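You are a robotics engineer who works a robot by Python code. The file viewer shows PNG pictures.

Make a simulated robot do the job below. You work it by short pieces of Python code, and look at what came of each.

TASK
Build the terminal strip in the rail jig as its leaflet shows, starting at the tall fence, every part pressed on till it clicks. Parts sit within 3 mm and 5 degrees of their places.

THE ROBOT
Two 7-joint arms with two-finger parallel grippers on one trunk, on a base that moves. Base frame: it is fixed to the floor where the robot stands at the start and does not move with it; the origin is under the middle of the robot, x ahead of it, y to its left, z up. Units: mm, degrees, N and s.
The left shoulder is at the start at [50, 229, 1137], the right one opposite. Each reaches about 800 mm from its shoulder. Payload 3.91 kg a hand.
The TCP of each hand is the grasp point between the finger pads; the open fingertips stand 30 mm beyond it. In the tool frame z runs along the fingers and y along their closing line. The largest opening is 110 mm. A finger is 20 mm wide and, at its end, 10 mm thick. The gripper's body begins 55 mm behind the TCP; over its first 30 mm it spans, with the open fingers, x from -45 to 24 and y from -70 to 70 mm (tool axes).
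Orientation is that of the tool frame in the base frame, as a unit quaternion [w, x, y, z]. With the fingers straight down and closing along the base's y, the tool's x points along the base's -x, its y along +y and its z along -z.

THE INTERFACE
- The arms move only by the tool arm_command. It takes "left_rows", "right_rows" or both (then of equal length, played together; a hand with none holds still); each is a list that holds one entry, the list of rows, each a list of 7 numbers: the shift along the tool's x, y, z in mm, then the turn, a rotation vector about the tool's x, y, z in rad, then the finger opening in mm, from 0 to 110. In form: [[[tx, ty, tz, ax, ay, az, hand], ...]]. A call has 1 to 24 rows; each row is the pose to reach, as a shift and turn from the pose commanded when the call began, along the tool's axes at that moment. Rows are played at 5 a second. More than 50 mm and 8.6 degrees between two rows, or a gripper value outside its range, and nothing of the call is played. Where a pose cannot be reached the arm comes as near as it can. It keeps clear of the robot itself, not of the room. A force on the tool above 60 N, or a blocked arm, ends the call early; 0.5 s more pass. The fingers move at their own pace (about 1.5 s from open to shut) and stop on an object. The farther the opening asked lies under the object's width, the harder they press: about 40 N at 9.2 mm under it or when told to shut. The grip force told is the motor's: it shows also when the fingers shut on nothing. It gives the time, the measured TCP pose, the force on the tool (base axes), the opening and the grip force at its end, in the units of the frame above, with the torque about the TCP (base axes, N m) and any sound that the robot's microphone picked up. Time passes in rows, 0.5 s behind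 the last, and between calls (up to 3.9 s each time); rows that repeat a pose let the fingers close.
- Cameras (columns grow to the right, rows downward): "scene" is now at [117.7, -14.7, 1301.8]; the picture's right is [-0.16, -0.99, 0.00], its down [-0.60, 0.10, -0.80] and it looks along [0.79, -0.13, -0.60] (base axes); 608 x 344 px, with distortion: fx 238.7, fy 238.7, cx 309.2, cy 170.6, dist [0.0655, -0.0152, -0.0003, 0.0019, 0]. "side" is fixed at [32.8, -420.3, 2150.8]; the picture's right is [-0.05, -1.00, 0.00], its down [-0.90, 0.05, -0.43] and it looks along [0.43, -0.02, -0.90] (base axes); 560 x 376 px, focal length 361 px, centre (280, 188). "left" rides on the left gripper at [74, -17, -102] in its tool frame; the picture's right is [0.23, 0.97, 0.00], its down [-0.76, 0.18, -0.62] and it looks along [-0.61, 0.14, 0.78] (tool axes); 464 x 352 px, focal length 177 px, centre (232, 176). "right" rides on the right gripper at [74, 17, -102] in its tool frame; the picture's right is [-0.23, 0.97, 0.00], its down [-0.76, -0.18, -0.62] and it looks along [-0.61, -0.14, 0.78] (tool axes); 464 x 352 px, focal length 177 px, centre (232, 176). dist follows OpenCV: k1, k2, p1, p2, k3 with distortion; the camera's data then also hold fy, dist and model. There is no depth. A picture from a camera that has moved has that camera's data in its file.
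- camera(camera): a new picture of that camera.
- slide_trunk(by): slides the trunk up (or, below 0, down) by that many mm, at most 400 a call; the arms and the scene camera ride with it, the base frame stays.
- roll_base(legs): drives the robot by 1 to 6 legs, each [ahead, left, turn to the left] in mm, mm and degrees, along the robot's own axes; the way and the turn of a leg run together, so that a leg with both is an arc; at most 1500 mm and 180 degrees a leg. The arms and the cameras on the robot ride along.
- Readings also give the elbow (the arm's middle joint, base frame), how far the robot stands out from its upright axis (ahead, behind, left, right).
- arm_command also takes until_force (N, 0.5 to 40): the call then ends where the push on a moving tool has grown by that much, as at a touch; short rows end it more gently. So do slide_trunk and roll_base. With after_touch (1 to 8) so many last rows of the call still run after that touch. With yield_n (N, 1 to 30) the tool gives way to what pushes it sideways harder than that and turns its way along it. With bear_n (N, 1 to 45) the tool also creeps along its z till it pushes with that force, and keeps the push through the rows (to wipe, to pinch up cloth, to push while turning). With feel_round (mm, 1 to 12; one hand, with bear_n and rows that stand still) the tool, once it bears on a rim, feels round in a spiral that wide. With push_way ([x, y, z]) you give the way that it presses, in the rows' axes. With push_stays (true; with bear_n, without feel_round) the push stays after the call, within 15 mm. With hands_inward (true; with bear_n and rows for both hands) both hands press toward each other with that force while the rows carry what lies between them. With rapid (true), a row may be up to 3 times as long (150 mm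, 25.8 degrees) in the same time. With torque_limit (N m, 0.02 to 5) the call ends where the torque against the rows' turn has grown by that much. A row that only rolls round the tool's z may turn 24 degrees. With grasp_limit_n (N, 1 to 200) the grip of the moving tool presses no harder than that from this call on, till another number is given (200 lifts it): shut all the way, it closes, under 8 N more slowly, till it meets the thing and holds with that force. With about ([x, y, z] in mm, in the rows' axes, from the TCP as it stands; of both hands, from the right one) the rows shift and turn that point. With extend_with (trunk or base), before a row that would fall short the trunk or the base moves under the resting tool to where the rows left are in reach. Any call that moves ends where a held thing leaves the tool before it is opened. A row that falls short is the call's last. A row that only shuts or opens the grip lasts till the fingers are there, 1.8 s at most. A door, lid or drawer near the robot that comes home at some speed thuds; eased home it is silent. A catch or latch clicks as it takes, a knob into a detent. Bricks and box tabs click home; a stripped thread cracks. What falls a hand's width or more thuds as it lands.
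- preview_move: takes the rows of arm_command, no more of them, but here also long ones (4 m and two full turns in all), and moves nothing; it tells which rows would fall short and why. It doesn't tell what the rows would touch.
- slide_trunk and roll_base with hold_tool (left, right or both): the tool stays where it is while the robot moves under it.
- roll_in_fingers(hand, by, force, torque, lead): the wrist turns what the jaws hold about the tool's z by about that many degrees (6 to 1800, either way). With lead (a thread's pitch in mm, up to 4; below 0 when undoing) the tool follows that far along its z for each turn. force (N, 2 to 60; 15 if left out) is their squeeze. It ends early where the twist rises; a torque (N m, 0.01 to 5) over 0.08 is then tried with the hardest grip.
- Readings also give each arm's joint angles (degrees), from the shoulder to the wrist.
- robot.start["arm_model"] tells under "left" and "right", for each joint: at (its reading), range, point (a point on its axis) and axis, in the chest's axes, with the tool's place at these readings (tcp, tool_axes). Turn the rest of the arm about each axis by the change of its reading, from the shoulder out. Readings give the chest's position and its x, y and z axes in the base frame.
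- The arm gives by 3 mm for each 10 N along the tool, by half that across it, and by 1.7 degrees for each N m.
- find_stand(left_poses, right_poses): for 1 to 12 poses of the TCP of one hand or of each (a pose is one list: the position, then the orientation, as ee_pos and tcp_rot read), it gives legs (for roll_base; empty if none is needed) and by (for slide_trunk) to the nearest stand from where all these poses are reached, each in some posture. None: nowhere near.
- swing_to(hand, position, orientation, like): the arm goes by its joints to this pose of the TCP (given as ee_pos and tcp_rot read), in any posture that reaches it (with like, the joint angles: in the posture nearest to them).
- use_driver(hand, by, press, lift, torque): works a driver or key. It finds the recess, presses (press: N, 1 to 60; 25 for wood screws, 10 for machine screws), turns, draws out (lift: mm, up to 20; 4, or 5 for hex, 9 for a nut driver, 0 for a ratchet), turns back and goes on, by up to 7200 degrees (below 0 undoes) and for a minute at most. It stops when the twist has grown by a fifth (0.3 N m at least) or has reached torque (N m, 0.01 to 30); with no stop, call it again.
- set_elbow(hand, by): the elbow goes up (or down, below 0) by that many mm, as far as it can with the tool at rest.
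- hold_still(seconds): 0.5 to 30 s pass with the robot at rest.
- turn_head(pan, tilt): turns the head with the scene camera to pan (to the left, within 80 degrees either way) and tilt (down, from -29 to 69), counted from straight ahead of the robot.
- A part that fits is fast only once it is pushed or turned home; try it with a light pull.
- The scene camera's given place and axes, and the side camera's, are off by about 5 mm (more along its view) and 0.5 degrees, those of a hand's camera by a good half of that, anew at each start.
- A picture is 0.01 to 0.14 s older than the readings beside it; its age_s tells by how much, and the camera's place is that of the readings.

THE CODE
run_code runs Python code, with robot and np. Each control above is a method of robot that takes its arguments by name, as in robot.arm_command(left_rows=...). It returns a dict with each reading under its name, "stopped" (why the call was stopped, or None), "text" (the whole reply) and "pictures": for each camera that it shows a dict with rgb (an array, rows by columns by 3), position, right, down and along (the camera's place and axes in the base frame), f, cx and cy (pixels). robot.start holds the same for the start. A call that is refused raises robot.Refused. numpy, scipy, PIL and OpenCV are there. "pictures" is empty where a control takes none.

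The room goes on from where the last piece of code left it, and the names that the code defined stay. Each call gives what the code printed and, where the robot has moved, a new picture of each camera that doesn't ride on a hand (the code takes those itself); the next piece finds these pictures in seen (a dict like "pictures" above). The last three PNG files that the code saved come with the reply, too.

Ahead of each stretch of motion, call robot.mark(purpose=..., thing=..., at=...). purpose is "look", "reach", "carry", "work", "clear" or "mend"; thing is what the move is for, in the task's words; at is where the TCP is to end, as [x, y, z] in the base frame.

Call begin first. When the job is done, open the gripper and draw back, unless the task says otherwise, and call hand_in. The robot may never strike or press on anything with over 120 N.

Request:
begin()

```text
The code runs in /workdir/runs/start0.
time: 0.0
left_ee_pos: [456.6, 104.7, 1146.5]
left_tcp_rot: [0.0, 0.0, 1.0, -0.001]
left_contact_force: [0.1, 0.4, -0.9]
left_wrist_torque: [0.01, -0.01, -0.01]
left_grip_width: 110.2
left_grasp_force: 0.1
left_joint angles: [107.6, 26.5, -77.7, 87.2, -74.3, 110.3, -114.7]
left_elbow: [321.9, 348.8, 1229.2]
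right_ee_pos: [353.4, -219.6, 1141.9]
right_tcp_rot: [0.0, 0.0, 1.0, 0.0]
right_contact_force: [0.4, -0.1, 0.9]
right_wrist_torque: [-0.02, 0.03, -0.02]
right_grip_width: 109.9
right_grasp_force: 0.2
right_joint angles: [105.0, 52.8, -68.6, 115.2, -65.7, 115.2, -110.4]
right_elbow: [243.0, -465.2, 1197.0]
trunk travel left (down, up): [-357.0, 146.0]
robot x, y, heading: [-0.4, -1.6, 0.1]
stands out: [501.0, 295.0, 417.0, 533.0]
chest position: [-0.7, -0.2, 1136.9]
chest axes: [[1.0, 0.0, 0.0], [0.0, 1.0, 0.0], [0.0, 0.0, 1.0]]
head pan, tilt: [-9.5, 37.2]
at 0 s; pictures: scene, side
```

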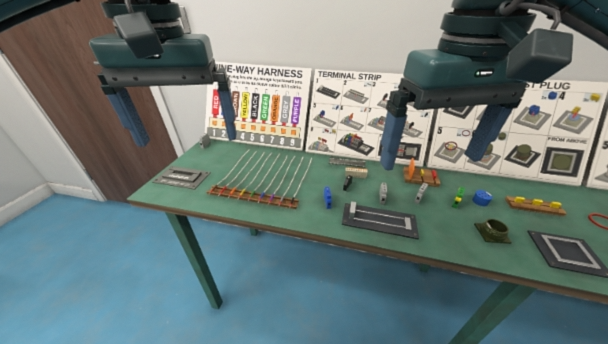

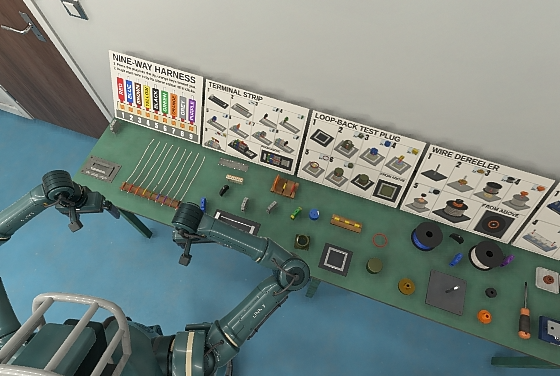

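```python
import numpy as np, cv2
from PIL import Image
print(robot.start.keys())
print({k:(list(v.keys()) if isinstance(v,dict) else v) for k,v in robot.start.items() if k!='text'})
def save(p,name,s=1,box=None):
    a=p['rgb'] if isinstance(p,dict) else p
    if box: a=a[box[1]:box[3],box[0]:box[2]]
    a=cv2.resize(np.ascontiguousarray(a),None,fx=s,fy=s,interpolation=cv2.INTER_CUBIC)
    Image.fromarray(a).save(name)
P={}
for c in ['scene','side','left','right']:
    r=robot.camera(camera=c); P[c]=r['pictures'][c]
    print(c,{k:v for k,v in P[c].items() if k!='rgb'})
save(P['left'],'l.png',2); save(P['right'],'r.png',2); save(P['side'],'s.png',6,(180,70,340,250))
```

```text
dict_keys(['stopped', 'text', 'time', 'left_ee_pos', 'left_tcp_rot', 'left_contact_force', 'left_wrist_torque', 'left_grip_width', 'left_grasp_force', 'left_joint angles', 'left_elbow', 'right_ee_pos', 'right_tcp_rot', 'right_contact_force', 'right_wrist_torque', 'right_grip_width', 'right_grasp_force', 'right_joint angles', 'right_elbow', 'trunk travel left (down, up)', 'robot x, y, heading', 'stands out', 'chest position', 'chest axes', 'head pan, tilt', 'pictures', 'arm_model'])
{'stopped': None, 'time': 0.0, 'left_ee_pos': [456.6, 104.7, 1146.5], 'left_tcp_rot': [0.0, 0.0, 1.0, -0.001], 'left_contact_force': [0.1, 0.4, -0.9], 'left_wrist_torque': [0.01, -0.01, -0.01], 'left_grip_width': 110.2, 'left_grasp_force': 0.1, 'left_joint angles': [107.6, 26.5, -77.7, 87.2, -74.3, 110.3, -114.7], 'left_elbow': [321.9, 348.8, 1229.2], 'right_ee_pos': [353.4, -219.6, 1141.9], 'right_tcp_rot': [0.0, 0.0, 1.0, 0.0], 'right_contact_force': [0.4, -0.1, 0.9], 'right_wrist_torque': [-0.02, 0.03, -0.02], 'right_grip_width': 109.9, 'right_grasp_force': 0.2, 'right_joint angles': [105.0, 52.8, -68.6, 115.2, -65.7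, 115.2, -110.4], 'right_elbow': [243.0, -465.2, 1197.0], 'trunk travel left (down, up)': [-357.0, 146.0], 'robot x, y, heading': [-0.4, -1.6, 0.1], 'stands out': [501.0, 295.0, 417.0, 533.0], 'chest position': [-0.7, -0.2, 1136.9], 'chest axes': [[1.0, 0.0, 0.0], [0.0, 1.0, 0.0], [0.0, 0.0, 1.0]], 'head pan, tilt': [-9.5, 37.2], 'pictures': ['scene', 'right', 'left', 'side'], 'arm_model': ['left', 'right']}
scene {'position': array([ 117.7,  -14.7, 1301.8]), 'right': array([-0.1649, -0.9863,  0.    ]), 'down': array([-0.596 ,  0.0996, -0.7968]), 'along': array([ 0.7859, -0.1314, -0.6043]), 'f': 238.7, 'cx': 309.2, 'cy': 170.6, 'fy': 238.7, 'dist': array([ 0.0655, -0.0152, -0.0003,  0.0019,  0.    ]), 'model': 'radial', 'age_s': 0.088}
side {'position': array([  32.8, -420.3, 2150.8]), 'right': array([-0.0517, -0.9987,  0.    ]), 'down': array([-0.9015,  0.0466, -0.4303]), 'along': array([ 0.4298, -0.0222, -0.9027]), 'f': 361.3, 'cx': 280.0, 'cy': 188.0, 'age_s': 0.075}
left {'position': array([ 382.2,   88. , 1248.5]), 'right': array([-0.2301,  0.9731, -0.0011]), 'down': array([0.7605, 0.1805, 0.6236]), 'along': array([ 0.6071,  0.1427, -0.7817]), 'f': 177.2, 'cx': 232.0, 'cy': 176.0, 'age_s': 0.082}
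right {'position': array([ 280.9, -202.7, 1243.6]), 'right': array([2.284e-01, 9.736e-01, 8.000e-04]), 'down': array([ 0.7612, -0.1791,  0.6232]), 'along': array([ 0.6069, -0.1418, -0.782 ]), 'f': 177.2, 'cx': 232.0, 'cy': 176.0, 'age_s': 0.075}
at 0 s; pictures: l.png, r.png, s.png
```

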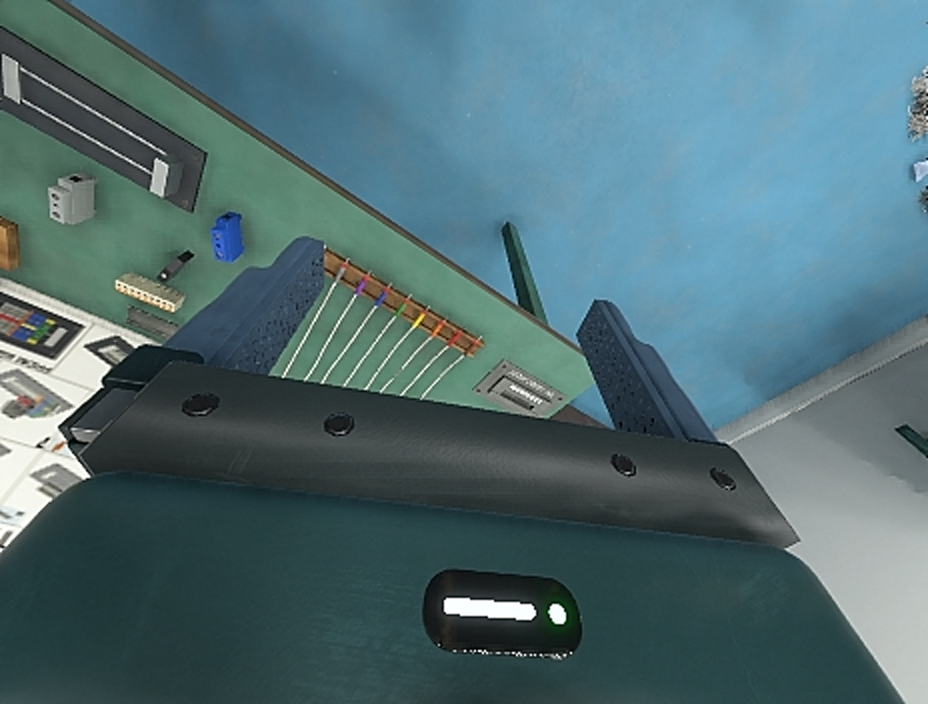

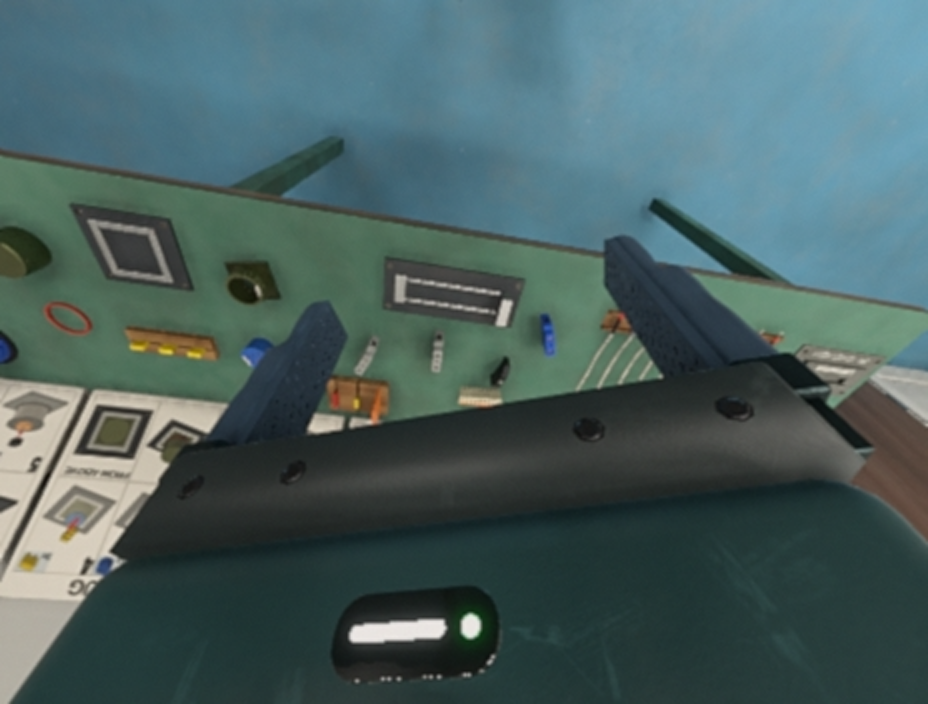

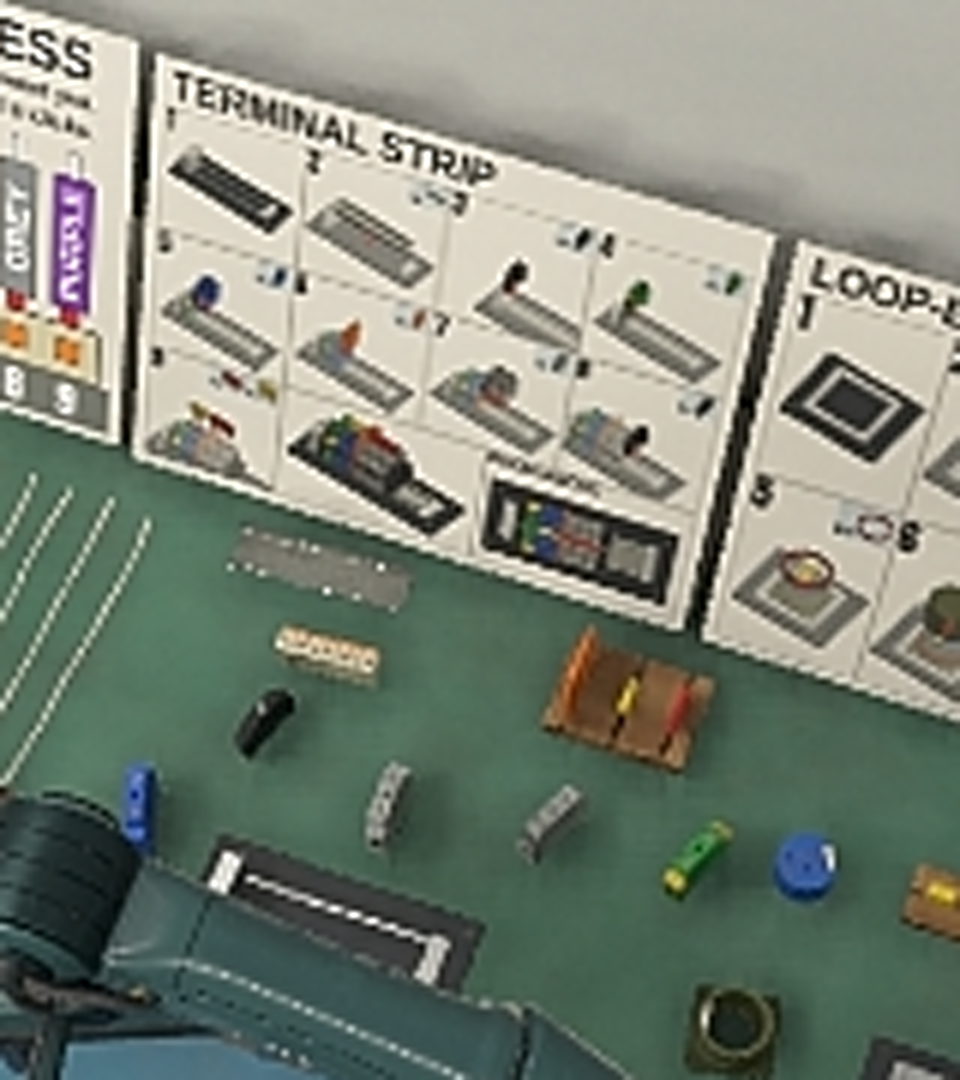

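```python
print(robot.start['arm_model'])
def avg(c,n=8):
    ps=[robot.camera(camera=c)['pictures'][c] for i in range(n)]
    p=dict(ps[0]); p['rgb']=np.mean([q['rgb'].astype(float) for q in ps],0).round().astype(np.uint8); return p
A=avg('scene'); save(A,'a.png',5,(300,60,510,250))
def ray(p,u,v):
    if 'dist' in p:
        K=np.array([[p['f'],0,p['cx']],[0,p['fy'],p['cy']],[0,0,1]])
        x,y=cv2.undistortPoints(np.array([[[u,v]]],float),K,np.array(p['dist']))[0,0]
    else: x,y=(u-p['cx'])/p['f'],(v-p['cy'])/p['f']
    d=p['along']+x*p['right']+y*p['down']; return np.array(p['position'],float),d/np.linalg.norm(d)
def onz(p,u,v,z):
    o,d=ray(p,u,v); return o+d*(z-o[2])/d[2]
def tri(obs):
    M=np.zeros((3,3));b=np.zeros(3);rs=[]
    for p,u,v in obs:
        o,d=ray(p,u,v);Q=np.eye(3)-np.outer(d,d);M+=Q;b+=Q@o;rs.append((o,Q))
    x=np.linalg.solve(M,b); return x.round(1),[round(np.linalg.norm(Q@(x-o)),1) for o,Q in rs]
def proj(p,X):
    X=np.atleast_2d(X).astype(float)-p['position']; z=X@p['along']; x=X@p['right']/z; y=X@p['down']/z
    if 'dist' in p:
        k1,k2,p1,p2,k3=p['dist']; r2=x*x+y*y; c=1+k1*r2+k2*r2*r2+k3*r2**3
        x,y=x*c+2*p1*x*y+p2*(r2+2*x*x), y*c+p1*(r2+2*y*y)+2*p2*x*y
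    return np.c_[x*p['f']+p['cx'],y*p['f']+p['cy']]
print(tri([(P['left'],207/2,152/2),(P['right'],524/2,279/2),(P['scene'],342.5,224.5)]))
print(tri([(P['left'],193/2,212/2),(P['right'],512/2,327/2),(P['scene'],344.5,204),(P['side'],180+220/6,70+834/6)]))
print(tri([(P['right'],384/2,307/2),(P['scene'],416,215),(P['side'],180+485/6,70+926/6)]))
```

```text
{'left': {'at': [107.59, 26.49, -77.7, 87.18, -74.3, 110.35, -114.74], 'range': [[-66.0, 170.0], [-23.0, 147.0], [-147.0, 147.0], [2.0, 144.0], [-164.0, 164.0], [-115.0, 115.0], [-172.0, 172.0]], 'point': [[50.0, 164.6, 0.0], [50.0, 229.0, 0.0], [129.3, 270.5, 25.2], [321.5, 349.8, 90.5], [375.9, 277.8, 129.0], [456.0, 104.1, 199.9], [456.0, 104.1, 144.9]], 'axis': [[0.0, -1.0, 0.0], [-0.3022, 0.0, 0.9532], [-0.8532, -0.446, -0.2705], [0.3859, -0.1907, -0.9026], [-0.3926, 0.8515, -0.3477], [0.9082, 0.4186, -0.0001], [0.0001, 0.0001, 1.0]], 'slides': [False, False, False, False, False, False, False], 'tcp': [456.0, 104.1, 9.9], 'tool_axes': [[-1.0, -0.0001, 0.0001], [-0.0001, 1.0, -0.0001], [-0.0001, -0.0001, -1.0]]}, 'right': {'at': [105.0, 52.83, -68.64, 115.18, -65.68, 115.16, -110.39], 'range': [[-66.0, 170.0], [-23.0, 147.0], [-147.0, 147.0], [2.0, 144.0], [-164.0, 164.0], [-115.0, 115.0], [-172.0, 172.0]], 'point': [[50.0, -164.6, 0.0], [50.0, -229.0, 0.0], [104.3, -303.1, 14.5], [243.4, -464.8, 59.3], [289.5, -393.0, 107.7], [353.8, -219.9, 194.5], [353.8, -219.9, 139.5]], 'axis': [[0.0, -1.0, 0.0], [0.2588, 0.0, -0.9659], [0.5836, -0.7969, 0.1563], [-0.5213, -0.22, 0.8245], [0.3152, 0.8483, 0.4256], [-0.9374, 0.3483, -0.0002], [0.0003, 0.0004, -1.0]], 'slides': [False, False, False, False, False, False, False], 'tcp': [353.8, -219.9, 4.5], 'tool_axes': [[-1.0, -0.0001, -0.0003], [-0.0001, 1.0, 0.0004], [0.0003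, 0.0004, -1.0]]}}
(array([ 518. , -172.8,  802.9]), [np.float64(0.7), np.float64(1.0), np.float64(1.6)])
(array([ 589.2, -198.3,  808.2]), [np.float64(1.8), np.float64(3.0), np.float64(3.0), np.float64(4.0)])
(array([ 513.1, -371.6,  812.3]), [np.float64(2.5), np.float64(1.1), np.float64(3.6)])
at 0 s; pictures: a.png
```

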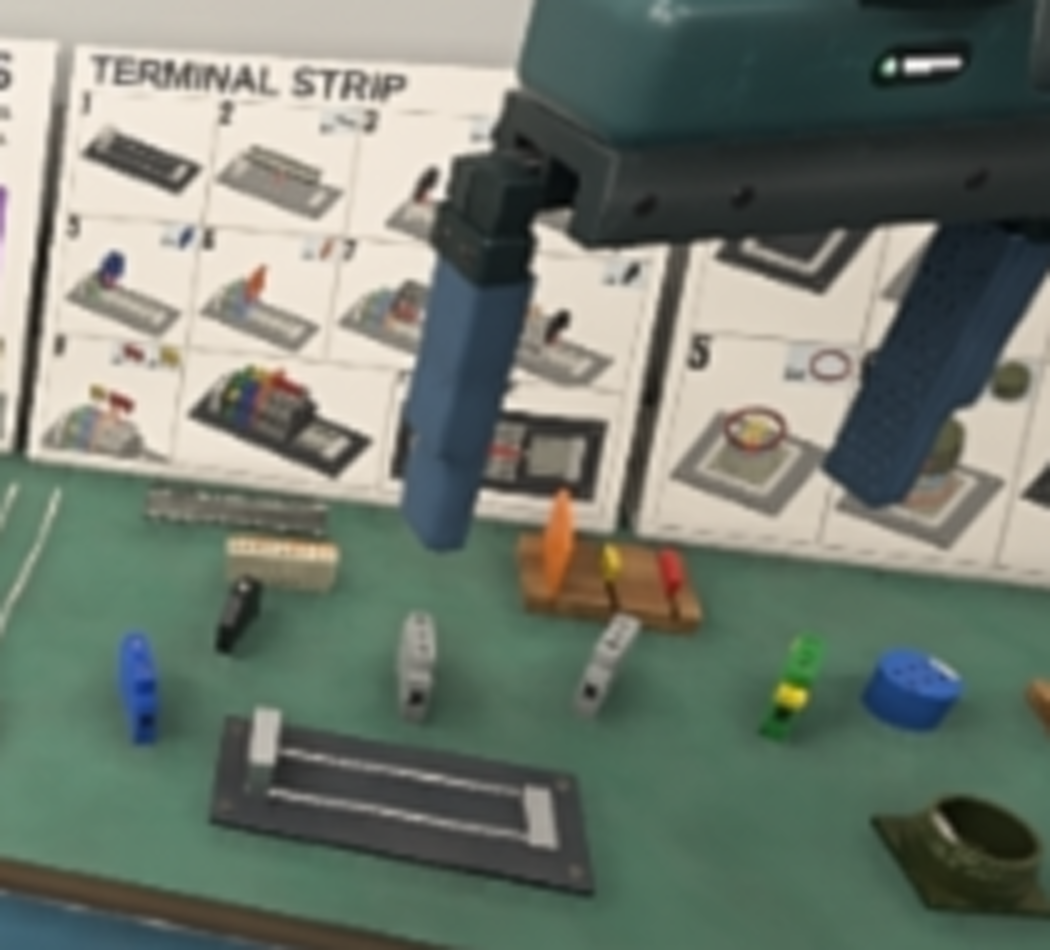

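```python
S=avg('side'); save(S,'a.png',5,(360,160,560,350)); save(S,'b.png',5,(170,140,400,310)); save(S,'c.png',9,(198,75,315,180))
```

```text
at 0 s; pictures: a.png, b.png, c.png
```

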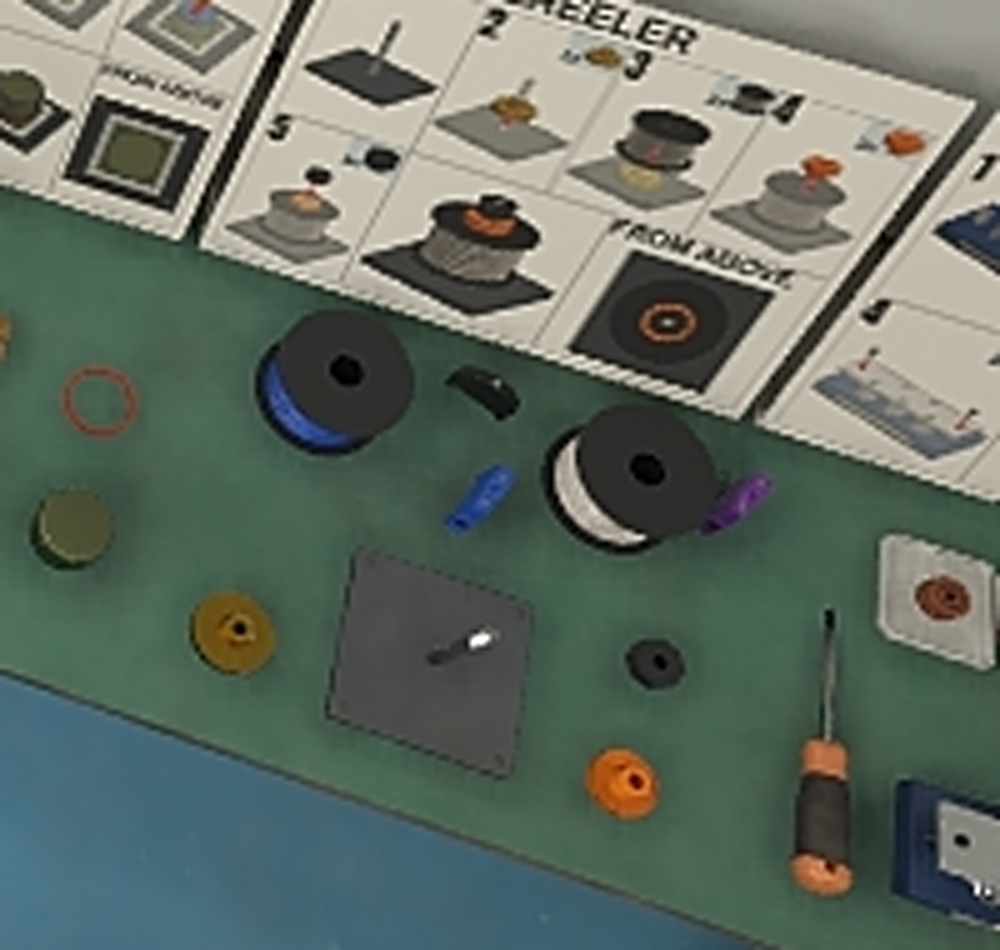

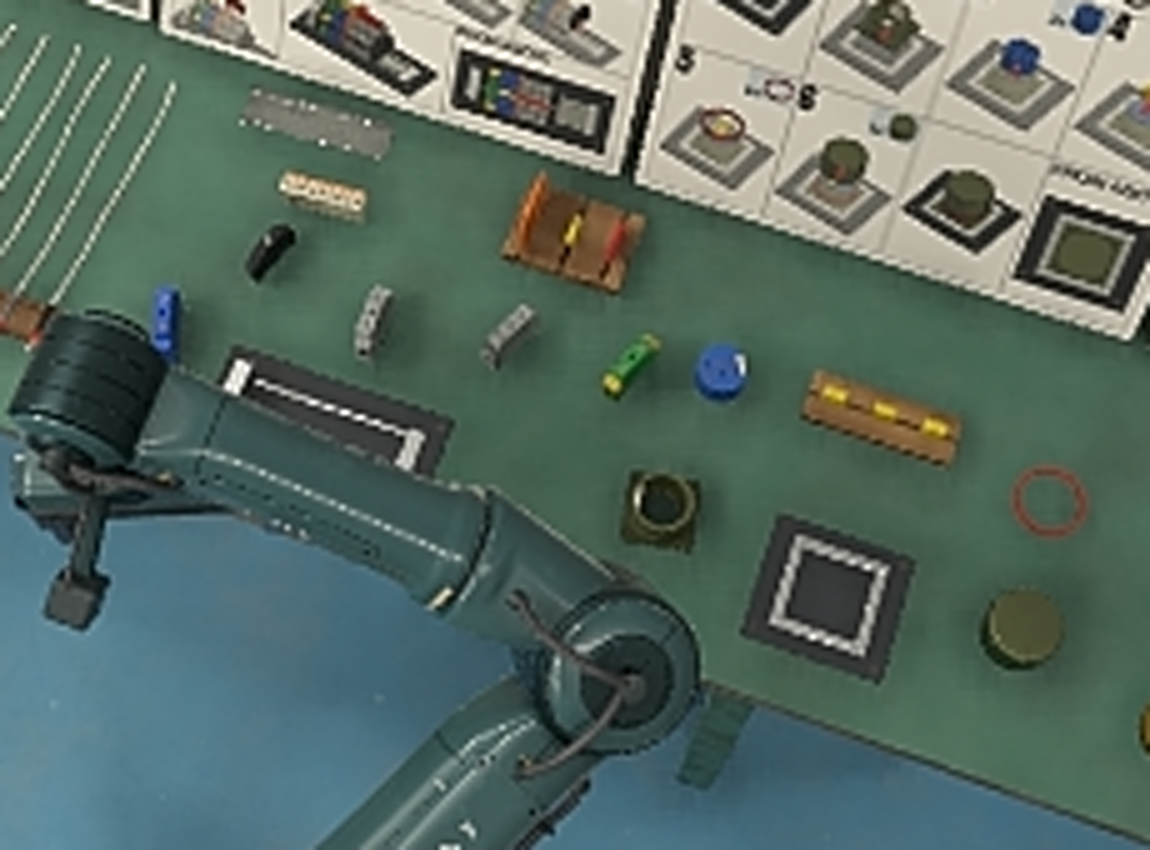

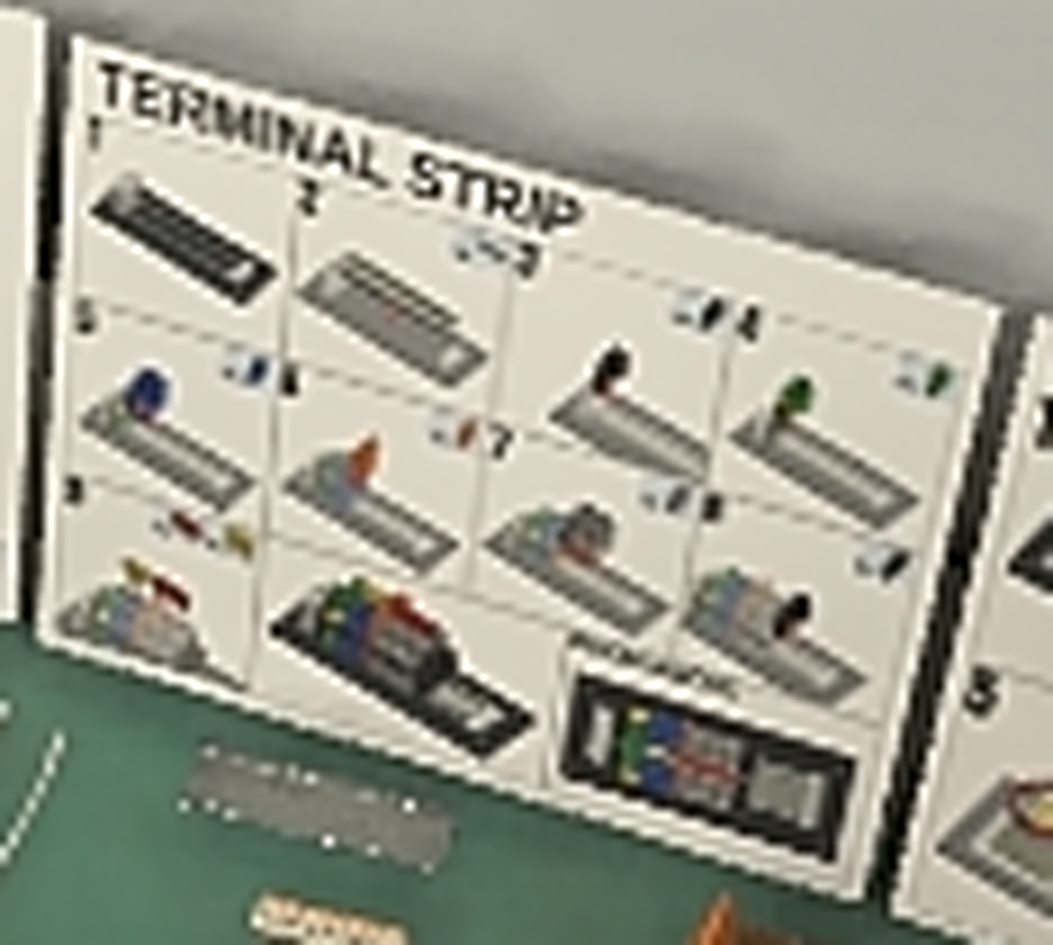

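```python
for uv in [(77,178),(360,296),(513,349),(205,147),(294,175),(400,209),(508,243)]: print(uv,onz(S,*uv,800).round())
for uv in [(128,201),(300,233),(607,305)]: print(uv,onz(A,*uv,800).round())
robot.mark(purpose="look",thing="terminal strip parts along the bench",at=[353.4,-219.6,1141.9])
r=robot.turn_head(pan=-62,tilt=25)
print(r['text'])
B=avg('scene'); save(B,'a.png',2.5)
```

```text
(77, 178) [766. 395. 800.]
(360, 296) [ 228. -721.  800.]
(513, 349) [   26. -1217.   800.]
(205, 147) [ 892. -136.  800.]
(294, 175) [ 734. -516.  800.]
(400, 209) [ 557. -932.  800.]
(508, 243) [  395. -1321.   800.]
(128, 201) [713. 420. 800.]
(300, 233) [512. -56. 800.]
(607, 305) [ 255. -615.  800.]
time: 1.6
left_ee_pos: [456.6, 104.7, 1146.5]
left_tcp_rot: [0.0, 0.0, 1.0, -0.001]
left_contact_force: [1.0, 0.1, -0.3]
left_wrist_torque: [-0.02, -0.01, 0.0]
left_grip_width: 110.2
left_grasp_force: 0.1
left_joint angles: [107.6, 26.5, -77.7, 87.2, -74.3, 110.3, -114.7]
left_elbow: [321.9, 348.8, 1229.2]
right_ee_pos: [353.4, -219.6, 1141.9]
right_tcp_rot: [0.0, 0.0, 1.0, 0.0]
right_contact_force: [-0.6, 0.2, -0.5]
right_wrist_torque: [-0.01, -0.01, -0.01]
right_grip_width: 109.9
right_grasp_force: 0.0
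right_joint angles: [105.0, 52.8, -68.6, 115.2, -65.7, 115.2, -110.4]
right_elbow: [243.0, -465.2, 1197.0]
trunk travel left (down, up): [-357.0, 146.0]
robot x, y, heading: [-0.4, -1.6, 0.1]
stands out: [501.0, 295.0, 417.0, 533.0]
chest position: [-0.7, -0.2, 1136.9]
chest axes: [[1.0, 0.0, 0.0], [0.0, 1.0, 0.0], [0.0, 0.0, 1.0]]
head pan, tilt: [-62.0, 25.0]
at 2 s; pictures: scene, side, a.png
```

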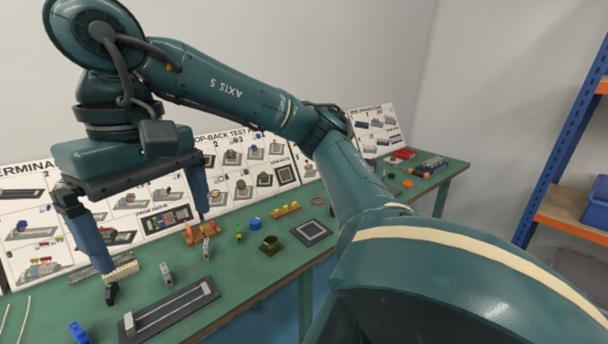

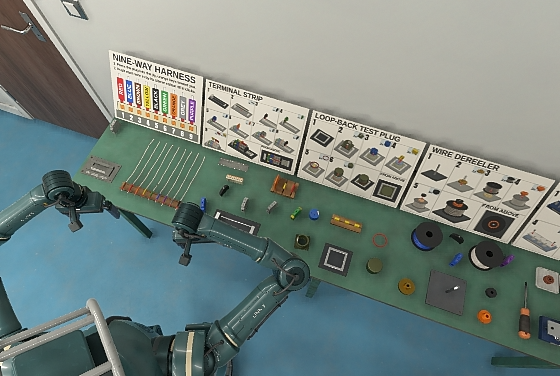

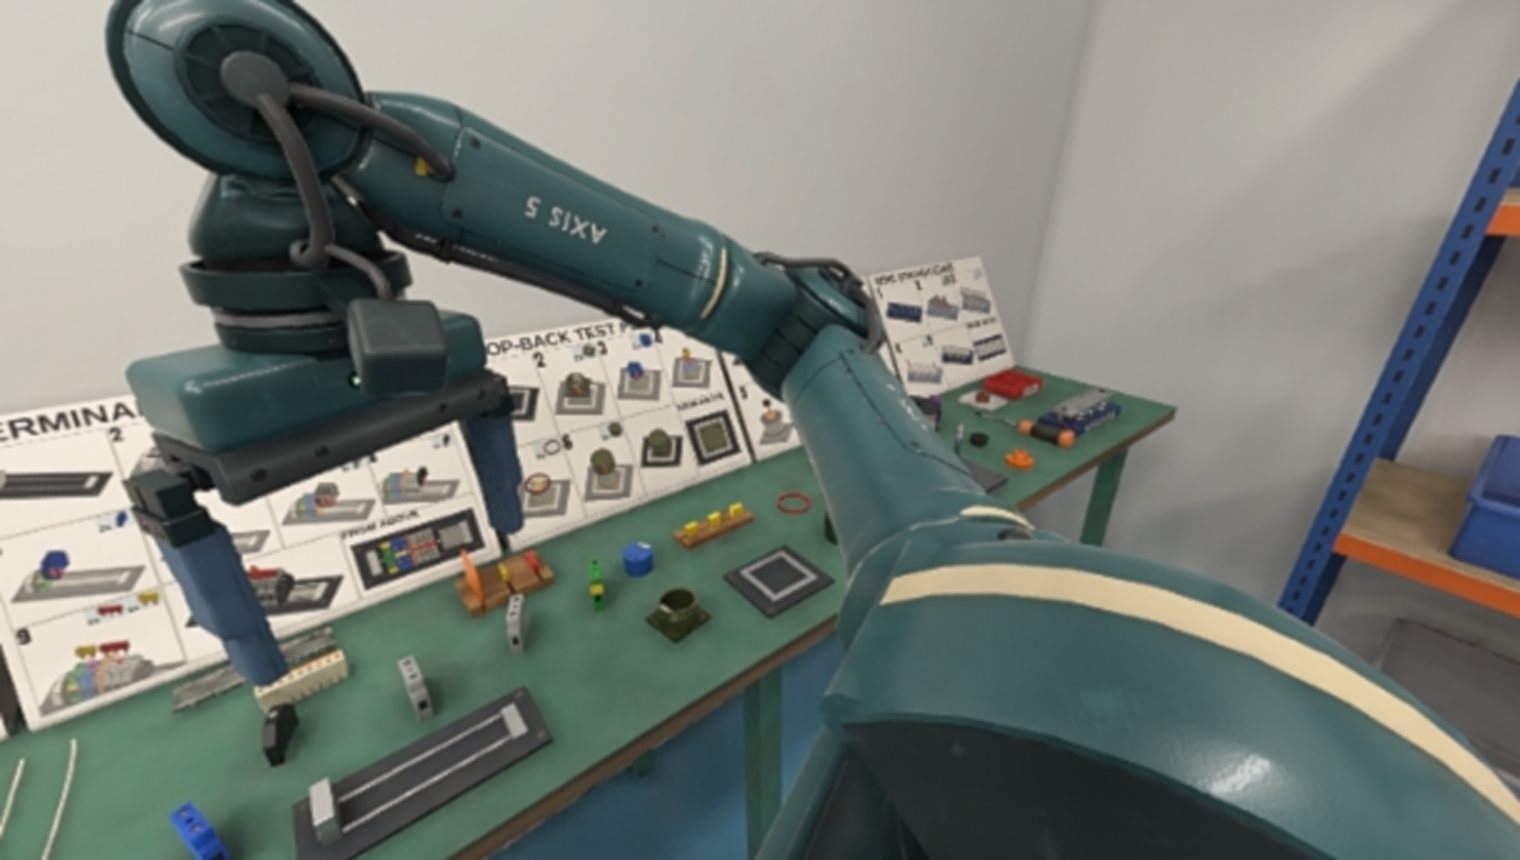

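```python
save(B,'a.png',6,(0,150,210,300)); save(S,'b.png',8,(70,100,200,210)); save(A,'c.png',7,(120,120,280,220))
print({k:v for k,v in B.items() if k!='rgb'})
```

```text
{'position': array([  74.1,  -84.2, 1321.6]), 'right': array([-0.8829, -0.4695,  0.    ]), 'down': array([-0.1982,  0.3727, -0.9065]), 'along': array([ 0.4256, -0.8004, -0.4222]), 'f': 238.7, 'cx': 309.2, 'cy': 170.6, 'fy': 238.7, 'dist': array([ 0.0655, -0.0152, -0.0003,  0.0019,  0.    ]), 'model': 'radial', 'age_s': 0.065}
at 2 s; pictures: a.png, b.png, c.png
```

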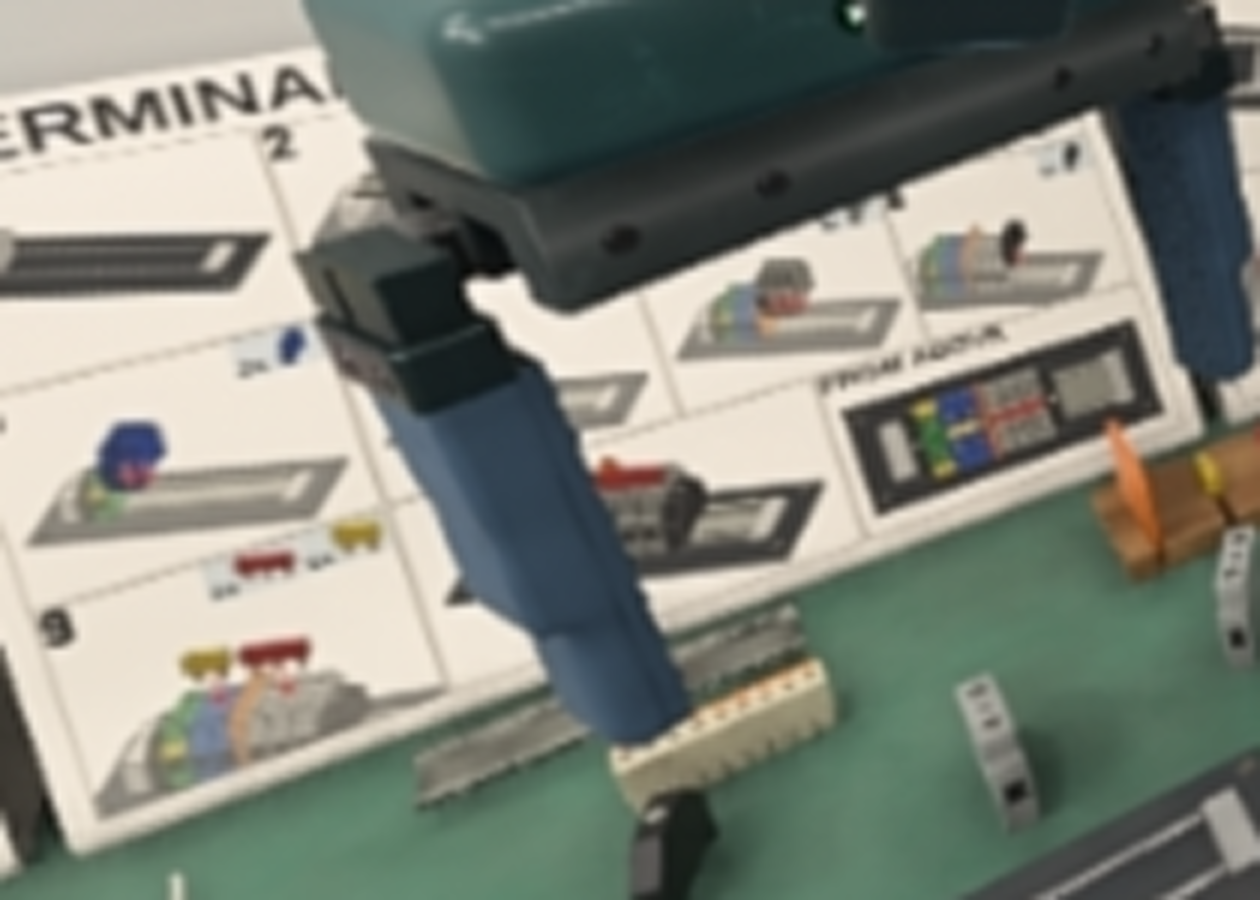

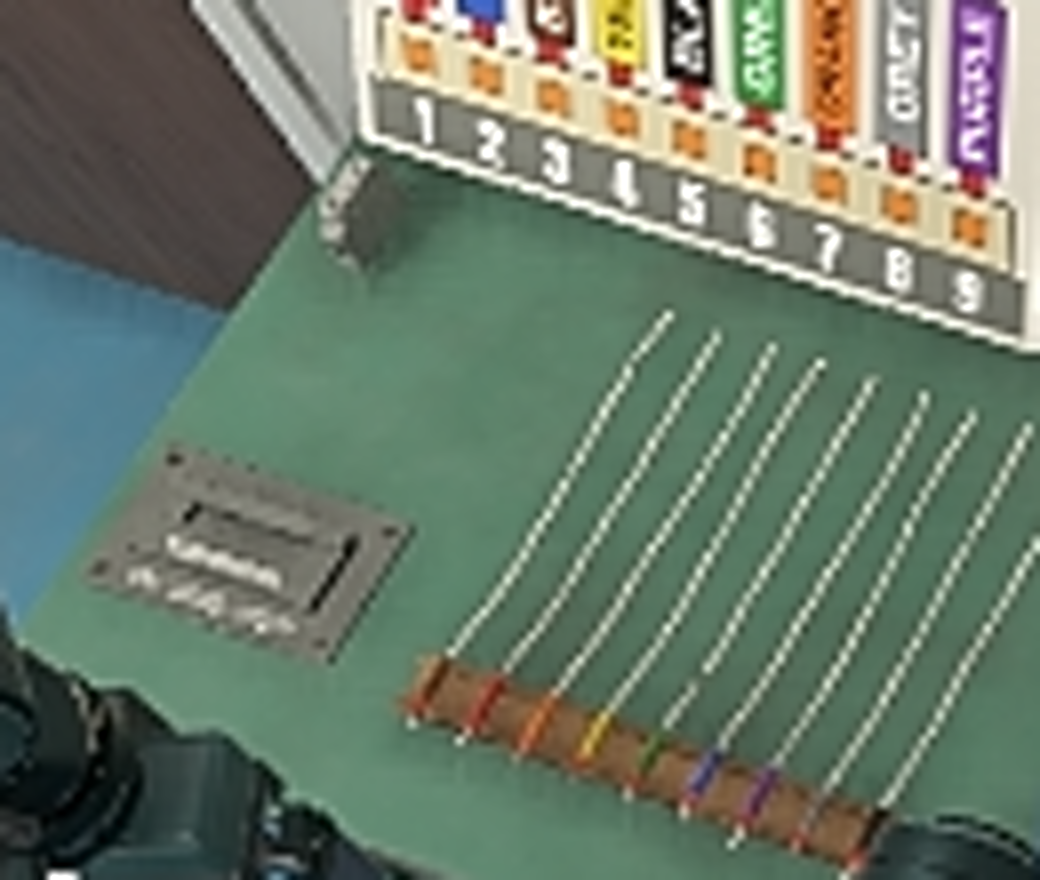

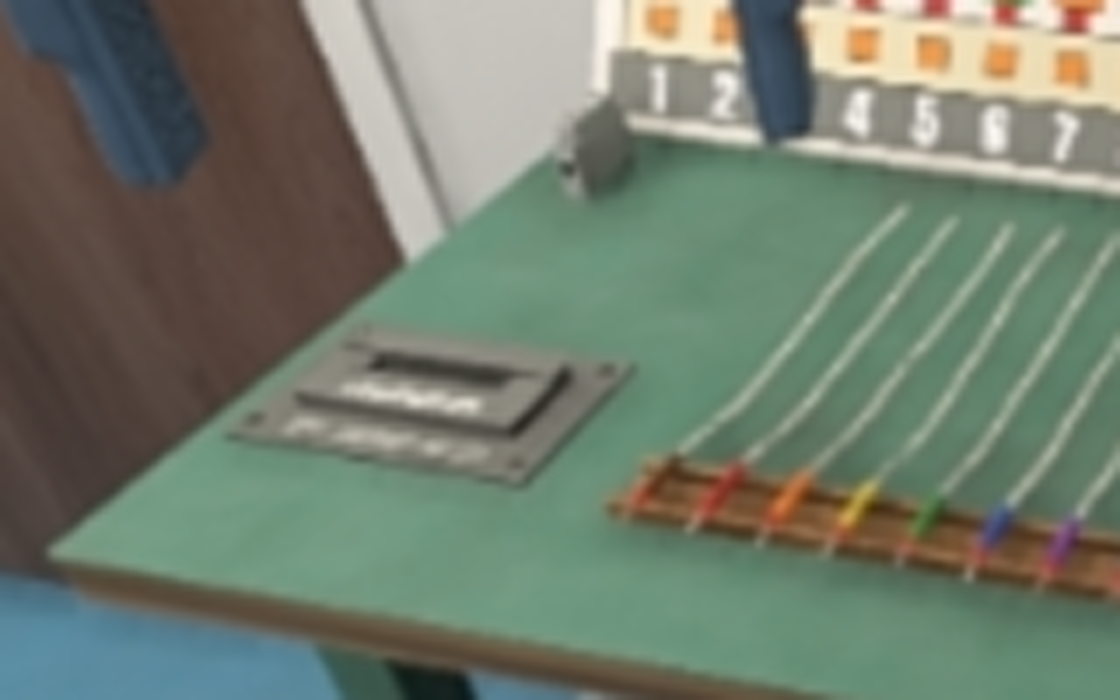

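```python
Lh=avg('left');Rh=avg('right')
def a5(x,y): return (A,300+(x+.5)/5-.5,60+(y+.5)/5-.5)
def b25(x,y): return (B,(x+.5)/2.5-.5,(y+.5)/2.5-.5)
def b6(x,y): return (B,(x+.5)/6-.5,150+(y+.5)/6-.5)
def s5(x,y): return (S,170+(x+.5)/5-.5,140+(y+.5)/5-.5)
def s9(x,y): return (S,198+(x+.5)/9-.5,75+(y+.5)/9-.5)
def l2(x,y): return (Lh,(x+.5)/2-.5,(y+.5)/2-.5)
def r2(x,y): return (Rh,(x+.5)/2-.5,(y+.5)/2-.5)
T={}
T['jigFL']=tri([a5(211,820),l2(207,152),r2(524,279)])
T['jigFR']=tri([a5(594,889),b25(553,737),r2(386,258)])
T['jigBR']=tri([a5(581,773),b25(526,687),r2(384,307),s5(455,420)])
T['jigBL']=tri([a5(225,717),b25(292,808),r2(512,327),s5(233,344),l2(193,212)])
T['leafBL']=tri([a5(26,458),b6(75,855),s9(38,640)])
T['leafBR']=tri([a5(615,530),b6(1203,432),s9(860,900)])
T['leafTL']=tri([a5(76,46),s9(73,35)])
T['leafTR']=tri([b6(1100,110),s9(1000,312)])
T['railFL']=tri([a5(146,520),b6(416,805),s9(180,806)])
T['railBR']=tri([a5(328,504),b6(795,605),s9(456,822)])
th=np.radians(-24.6); V=np.array([np.cos(th),np.sin(th),0]);U=np.array([np.sin(th),-np.cos(th),0])
for k,(x,e) in T.items(): print(k,x,'uv',round(x@U),round(x@V),np.array(e))
def top(p,z,u0,u1,v0,v1,s,O=np.zeros(3),U_=None,V_=None):
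    U_=U if U_ is None else U_; V_=V if V_ is None else V_
    uu,vv=np.meshgrid(np.arange(u0,u1,1/s),np.arange(v1,v0,-1/s))
    X=O+uu.reshape(-1,1)*U_+vv.reshape(-1,1)*V_; X[:,2]=z
    q=proj(p,X).astype(np.float32)
    return cv2.remap(p['rgb'],q[:,0].reshape(uu.shape),q[:,1].reshape(uu.shape),cv2.INTER_CUBIC)
im=top(S,800,-850,1350,-100,1000,0.8)
for u in range(-800,1350,100): cv2.line(im,(int((u+850)*.8),0),(int((u+850)*.8),15),(255,0,0)); cv2.putText(im,str(u),(int((u+850)*.8)-15,28),0,.4,(255,0,0))
for v in range(0,1000,100): cv2.line(im,(0,int((1000-v)*.8)),(im.shape[1],int((1000-v)*.8)),(255,0,0)); cv2.putText(im,str(v),(5,int((1000-v)*.8)),0,.4,(255,0,0))
save(im,'a.png')
```

```text
jigFL [ 517.3 -172.1  805. ] uv -59 542 [3.4 0.8 2.7]
jigFR [ 442.6 -339.5  814.4] uv 124 544 [1.  3.  3.7]
jigBR [ 514.8 -370.5  812.4] uv 123 622 [1.9 3.3 5.4 4.7]
jigBL [ 588.6 -196.9  811.7] uv -66 617 [1.7 3.5 5.6 5.2 2.3]
leafBL [ 893.6 -125.2  806. ] uv -258 865 [3.8 2.  2.7]
leafBR [ 728.9 -512.9  807.5] uv 163 876 [4.6 1.7 3.1]
leafTL [1033.9 -185.6 1065.5] uv -262 1017 [3.1 3.1]
leafTR [ 945.2 -604.8  934.5] uv 156 1111 [25.8 25.8]
railFL [ 795.  -195.9  810.5] uv -153 804 [6.  4.1 2.1]
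railBR [ 777.2 -325.4  816.3] uv -28 842 [1.6 0.5 1.1]
at 2 s; pictures: a.png
```

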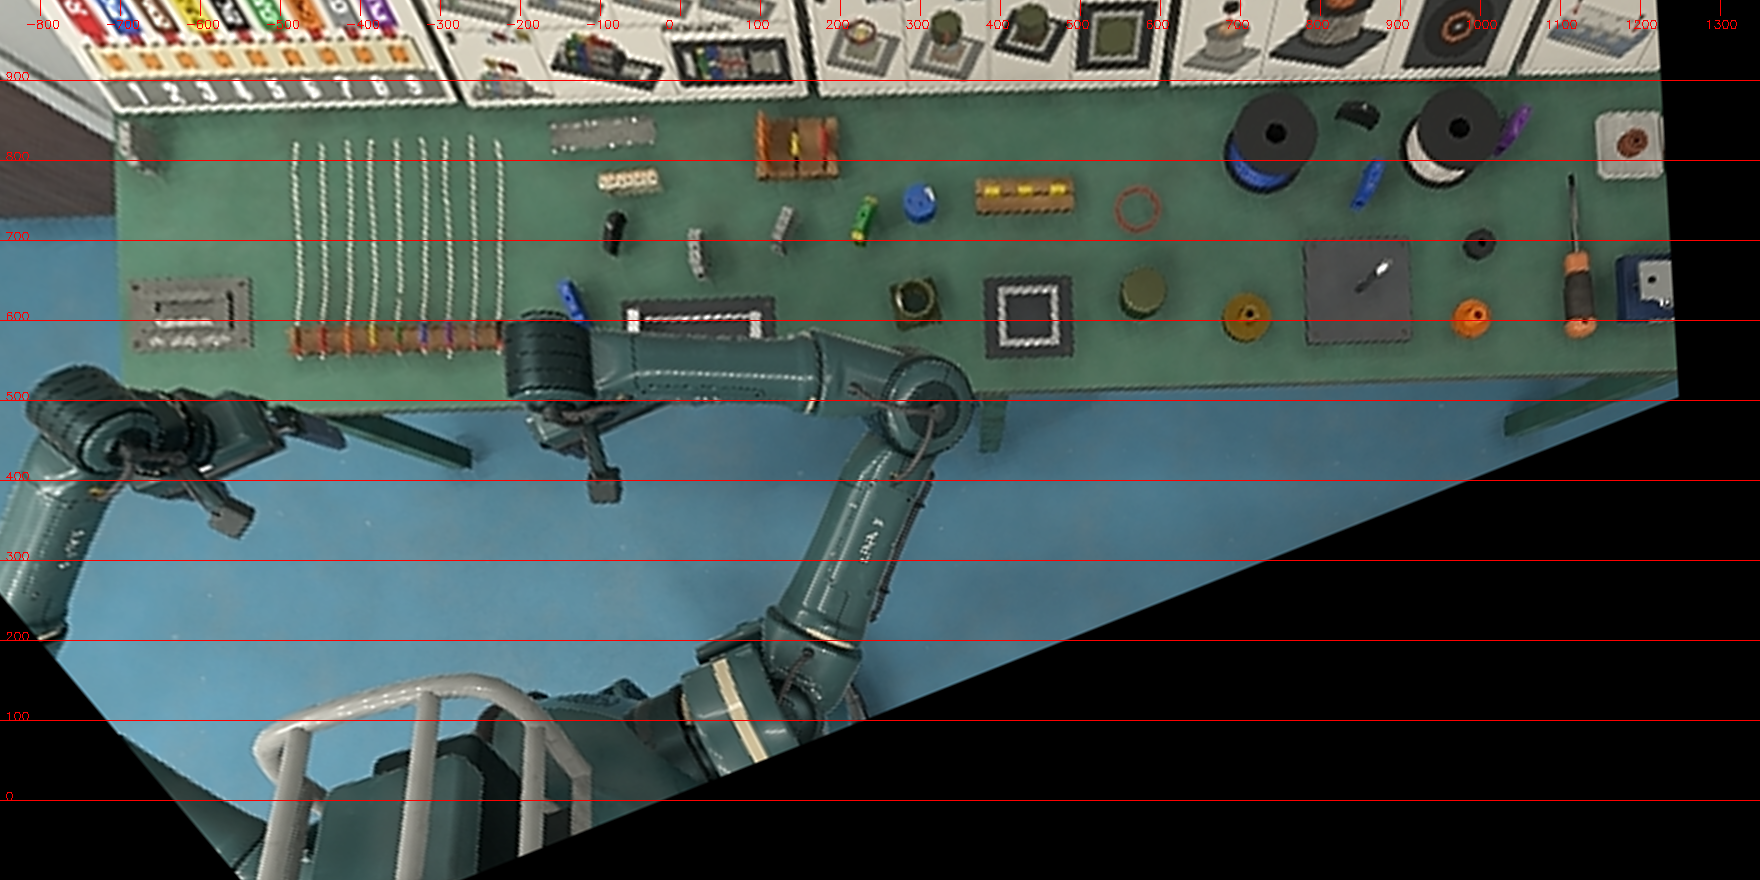

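```python
from scipy.spatial.transform import Rotation as Ro, Slerp
from scipy.optimize import least_squares
TH=-23.3; th=np.radians(TH); V=np.array([np.cos(th),np.sin(th),0]);U=np.array([np.sin(th),-np.cos(th),0]);Z=np.array([0,0,1.])
def W(u,v,z): return u*U+v*V+z*Z
def uvz(x): x=np.array(x); return np.array([x@U,x@V,x[2]]).round(1)
def Rdown(a):
    # tool x at angle a (deg, ccw) from bench +u
    a=np.radians(a); x=np.cos(a)*U+np.sin(a)*V; z=-Z; return np.c_[x,np.cross(z,x),z]
def q_of(R): q=Ro.from_matrix(R).as_quat(); return [float(q[3]),float(q[0]),float(q[1]),float(q[2])]
def R_of(q): return Ro.from_quat([q[1],q[2],q[3],q[0]]).as_matrix()
def pose(u,v,z,a): return [float(t) for t in W(u,v,z)]+q_of(Rdown(a))
for k,(x,e) in T.items(): print(k,uvz(x))
AM=robot.start['arm_model']
def fk(h,q):
    m=AM[h]; R=np.eye(3); t=np.zeros(3); pts=[]
    for i in range(7):
        p=np.array(m['point'][i]); a=np.array(m['axis'][i]); a=a/np.linalg.norm(a)
        pts.append(R@p+t)
        Ri=Ro.from_rotvec(a*np.radians(q[i]-m['at'][i])).as_matrix()
        t=R@(p-Ri@p)+t; R=R@Ri
    return R@np.array(m['tcp'])+t, R@np.array(m['tool_axes']).T, pts
def ik(h,X,R,cu,cv,cz,hd=0,q0=None):
    Rc=Ro.from_euler('z',TH+hd,degrees=True).as_matrix(); c=W(cu,cv,cz)
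    Xc=Rc.T@(X-c); Rt=Rc.T@R; rg=np.array(AM[h]['range']); q0=np.array(q0 if q0 is not None else [70,35,-60,80,-60,90,-30.])
    def f(q):
        x,r,_=fk(h,q); return np.r_[x-Xc,Ro.from_matrix(r@Rt.T).as_rotvec()*300,(q-q0)*0.01]
    s=least_squares(f,np.clip(q0,rg[:,0]+1,rg[:,1]-1),bounds=(rg[:,0],rg[:,1]))
    return s.x.round(),round(np.linalg.norm(s.fun[:6]),1),uvz(Rc@fk(h,s.x)[2][3]+c)
for cz in (1137,1060,1000):
  print(cz)
  for h,p in [('left',(-80,822,840,0)),('left',(45,580,850,0)),('left',(0,580,930,0)),('left',(245,705,865,0)),('left',(195,805,865,90)),('right',(195,805,865,-90)),('right',(0,580,930,180)),('right',(45,580,930,-90))]:
    print(h,p,ik(h,W(*p[:3]),Rdown(p[3]),130,210,cz))
r=robot.find_stand(left_poses=[pose(-80,822,840,0),pose(45,580,850,0),pose(0,580,930,0)],right_poses=[pose(195,805,865,-90),pose(0,580,930,180)])
print(r['text'])
```

```text
jigFL [-46.6 543.2 805. ]
jigFR [136.7 540.8 814.4]
jigBR [136.7 619.4 812.4]
jigBL [-52.  618.5 811.7]
leafBL [-238.5  870.2  806. ]
leafBR [182.8 872.3 807.5]
leafTL [-238.5 1023.  1065.5]
leafTR [ 181.6 1107.3  934.5]
railFL [-134.5  807.7  810.5]
railBR [ -8.6 842.5 816.3]
1137
left (-80, 822, 840, 0) (array([ 78.,  22., -87.,  49., -98.,  82., -63.]), np.float64(0.0), array([-196.4,  548.7, 1076.4]))
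left (45, 580, 850, 0) (array([  67.,   32.,  -84.,  114., -110.,   92.,   -9.]), np.float64(0.0), array([-247.9,  512.4, 1034. ]))
left (0, 580, 930, 0) (array([ 74.,  41., -76., 121., -98.,  99., -12.]), np.float64(0.0), array([-286.1,  499.8, 1073.7]))
left (245, 705, 865, 0) (array([ 80., -12., -92.,  51., -97.,  84., -26.]), np.float64(0.0), array([ -13.3,  554.3, 1086.9]))
left (195, 805, 865, 90) (array([ 81., -23., -90.,  10., -95.,  82.,  34.]), np.float64(11.4), array([  40.5,  534.4, 1095.4]))
right (195, 805, 865, -90) (array([  82.,    7.,  -90.,   47.,  -95.,   83., -139.]), np.float64(0.0), array([ 374.9,  566.9, 1091.2]))
right (0, 580, 930, 180) (array([ 84.,  -7., -87.,  84., -96.,  93.,   1.]), np.float64(0.0), array([ 300. ,  563.6, 1107.3]))
right (45, 580, 930, -90) (array([ 85.,   1., -88.,  93., -95.,  92., -88.]), np.float64(0.0), array([ 345.3,  569.1, 1109.3]))
1060
left (-80, 822, 840, 0) (array([ 85.,  24., -84.,  53., -96.,  90., -61.]), np.float64(0.0), array([-207.7,  549.8, 1034. ]))
left (45, 580, 850, 0) (array([ 76.,  32., -78., 117., -99.,  99.,  -7.]), np.float64(0.0), array([-247.5,  525.4,  996.9]))
left (0, 580, 930, 0) (array([ 83.,  39., -70., 120., -87., 106., -10.]), np.float64(0.0), array([-280.7,  510.9, 1037.2]))
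left (245, 705, 865, 0) (array([ 88., -11., -88.,  54., -93.,  91., -25.]), np.float64(0.0), array([ -18.3,  559.8, 1050.8]))
left (195, 805, 865, 90) (array([ 89., -23., -90.,  11., -91.,  89.,  34.]), np.float64(6.9), array([  40.5,  537.5, 1057.4]))
right (195, 805, 865, -90) (array([  88.,    8.,  -87.,   50.,  -93.,   91., -138.]), np.float64(0.0), array([ 382.1,  569.7, 1050.9]))
right (0, 580, 930, 180) (array([ 93.,  -8., -82.,  83., -88.,  98.,   1.]), np.float64(0.0), array([ 297.6,  563.9, 1079.6]))
right (45, 580, 930, -90) (array([ 91.,   0., -80.,  92., -88., 100., -88.]), np.float64(0.0), array([ 341.2,  570. , 1069.6]))
1000
left (-80, 822, 840, 0) (array([ 90.,  24., -83.,  53., -94.,  96., -61.]), np.float64(0.0), array([-207.5,  551.1, 1002.2]))
left (45, 580, 850, 0) (array([ 83.,  31., -75., 117., -90., 103.,  -5.]), np.float64(0.0), array([-244. ,  533.2,  971.5]))
left (0, 580, 930, 0) (array([ 91.,  38., -67., 116., -79., 110.,  -9.]), np.float64(0.0), array([-273.2,  516.9, 1011.5]))
left (245, 705, 865, 0) (array([ 94., -12., -85.,  52., -89.,  96., -26.]), np.float64(0.0), array([ -15.6,  558.3, 1023.7]))
left (195, 805, 865, 90) (array([ 96., -23., -90.,  11., -87.,  94.,  34.]), np.float64(8.9), array([  40.5,  536.1, 1027.9]))
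right (195, 805, 865, -90) (array([  93.,    7.,  -85.,   49.,  -91.,   97., -138.]), np.float64(0.0), array([ 378.5,  569.4, 1020.5]))
right (0, 580, 930, 180) (array([100.,  -9., -79.,  79., -82., 101.,  -0.]), np.float64(0.0), array([ 293.4,  558.1, 1057.9]))
right (45, 580, 930, -90) (array([ 97.,  -1., -75.,  89., -84., 105., -89.]), np.float64(0.0), array([ 334.6,  567.1, 1040.2]))
legs: [[300.0, -150.0, 0.0], [0.0, 0.0, -15.0]]
by: -100.0
at 2 s; pictures: scene, side
```

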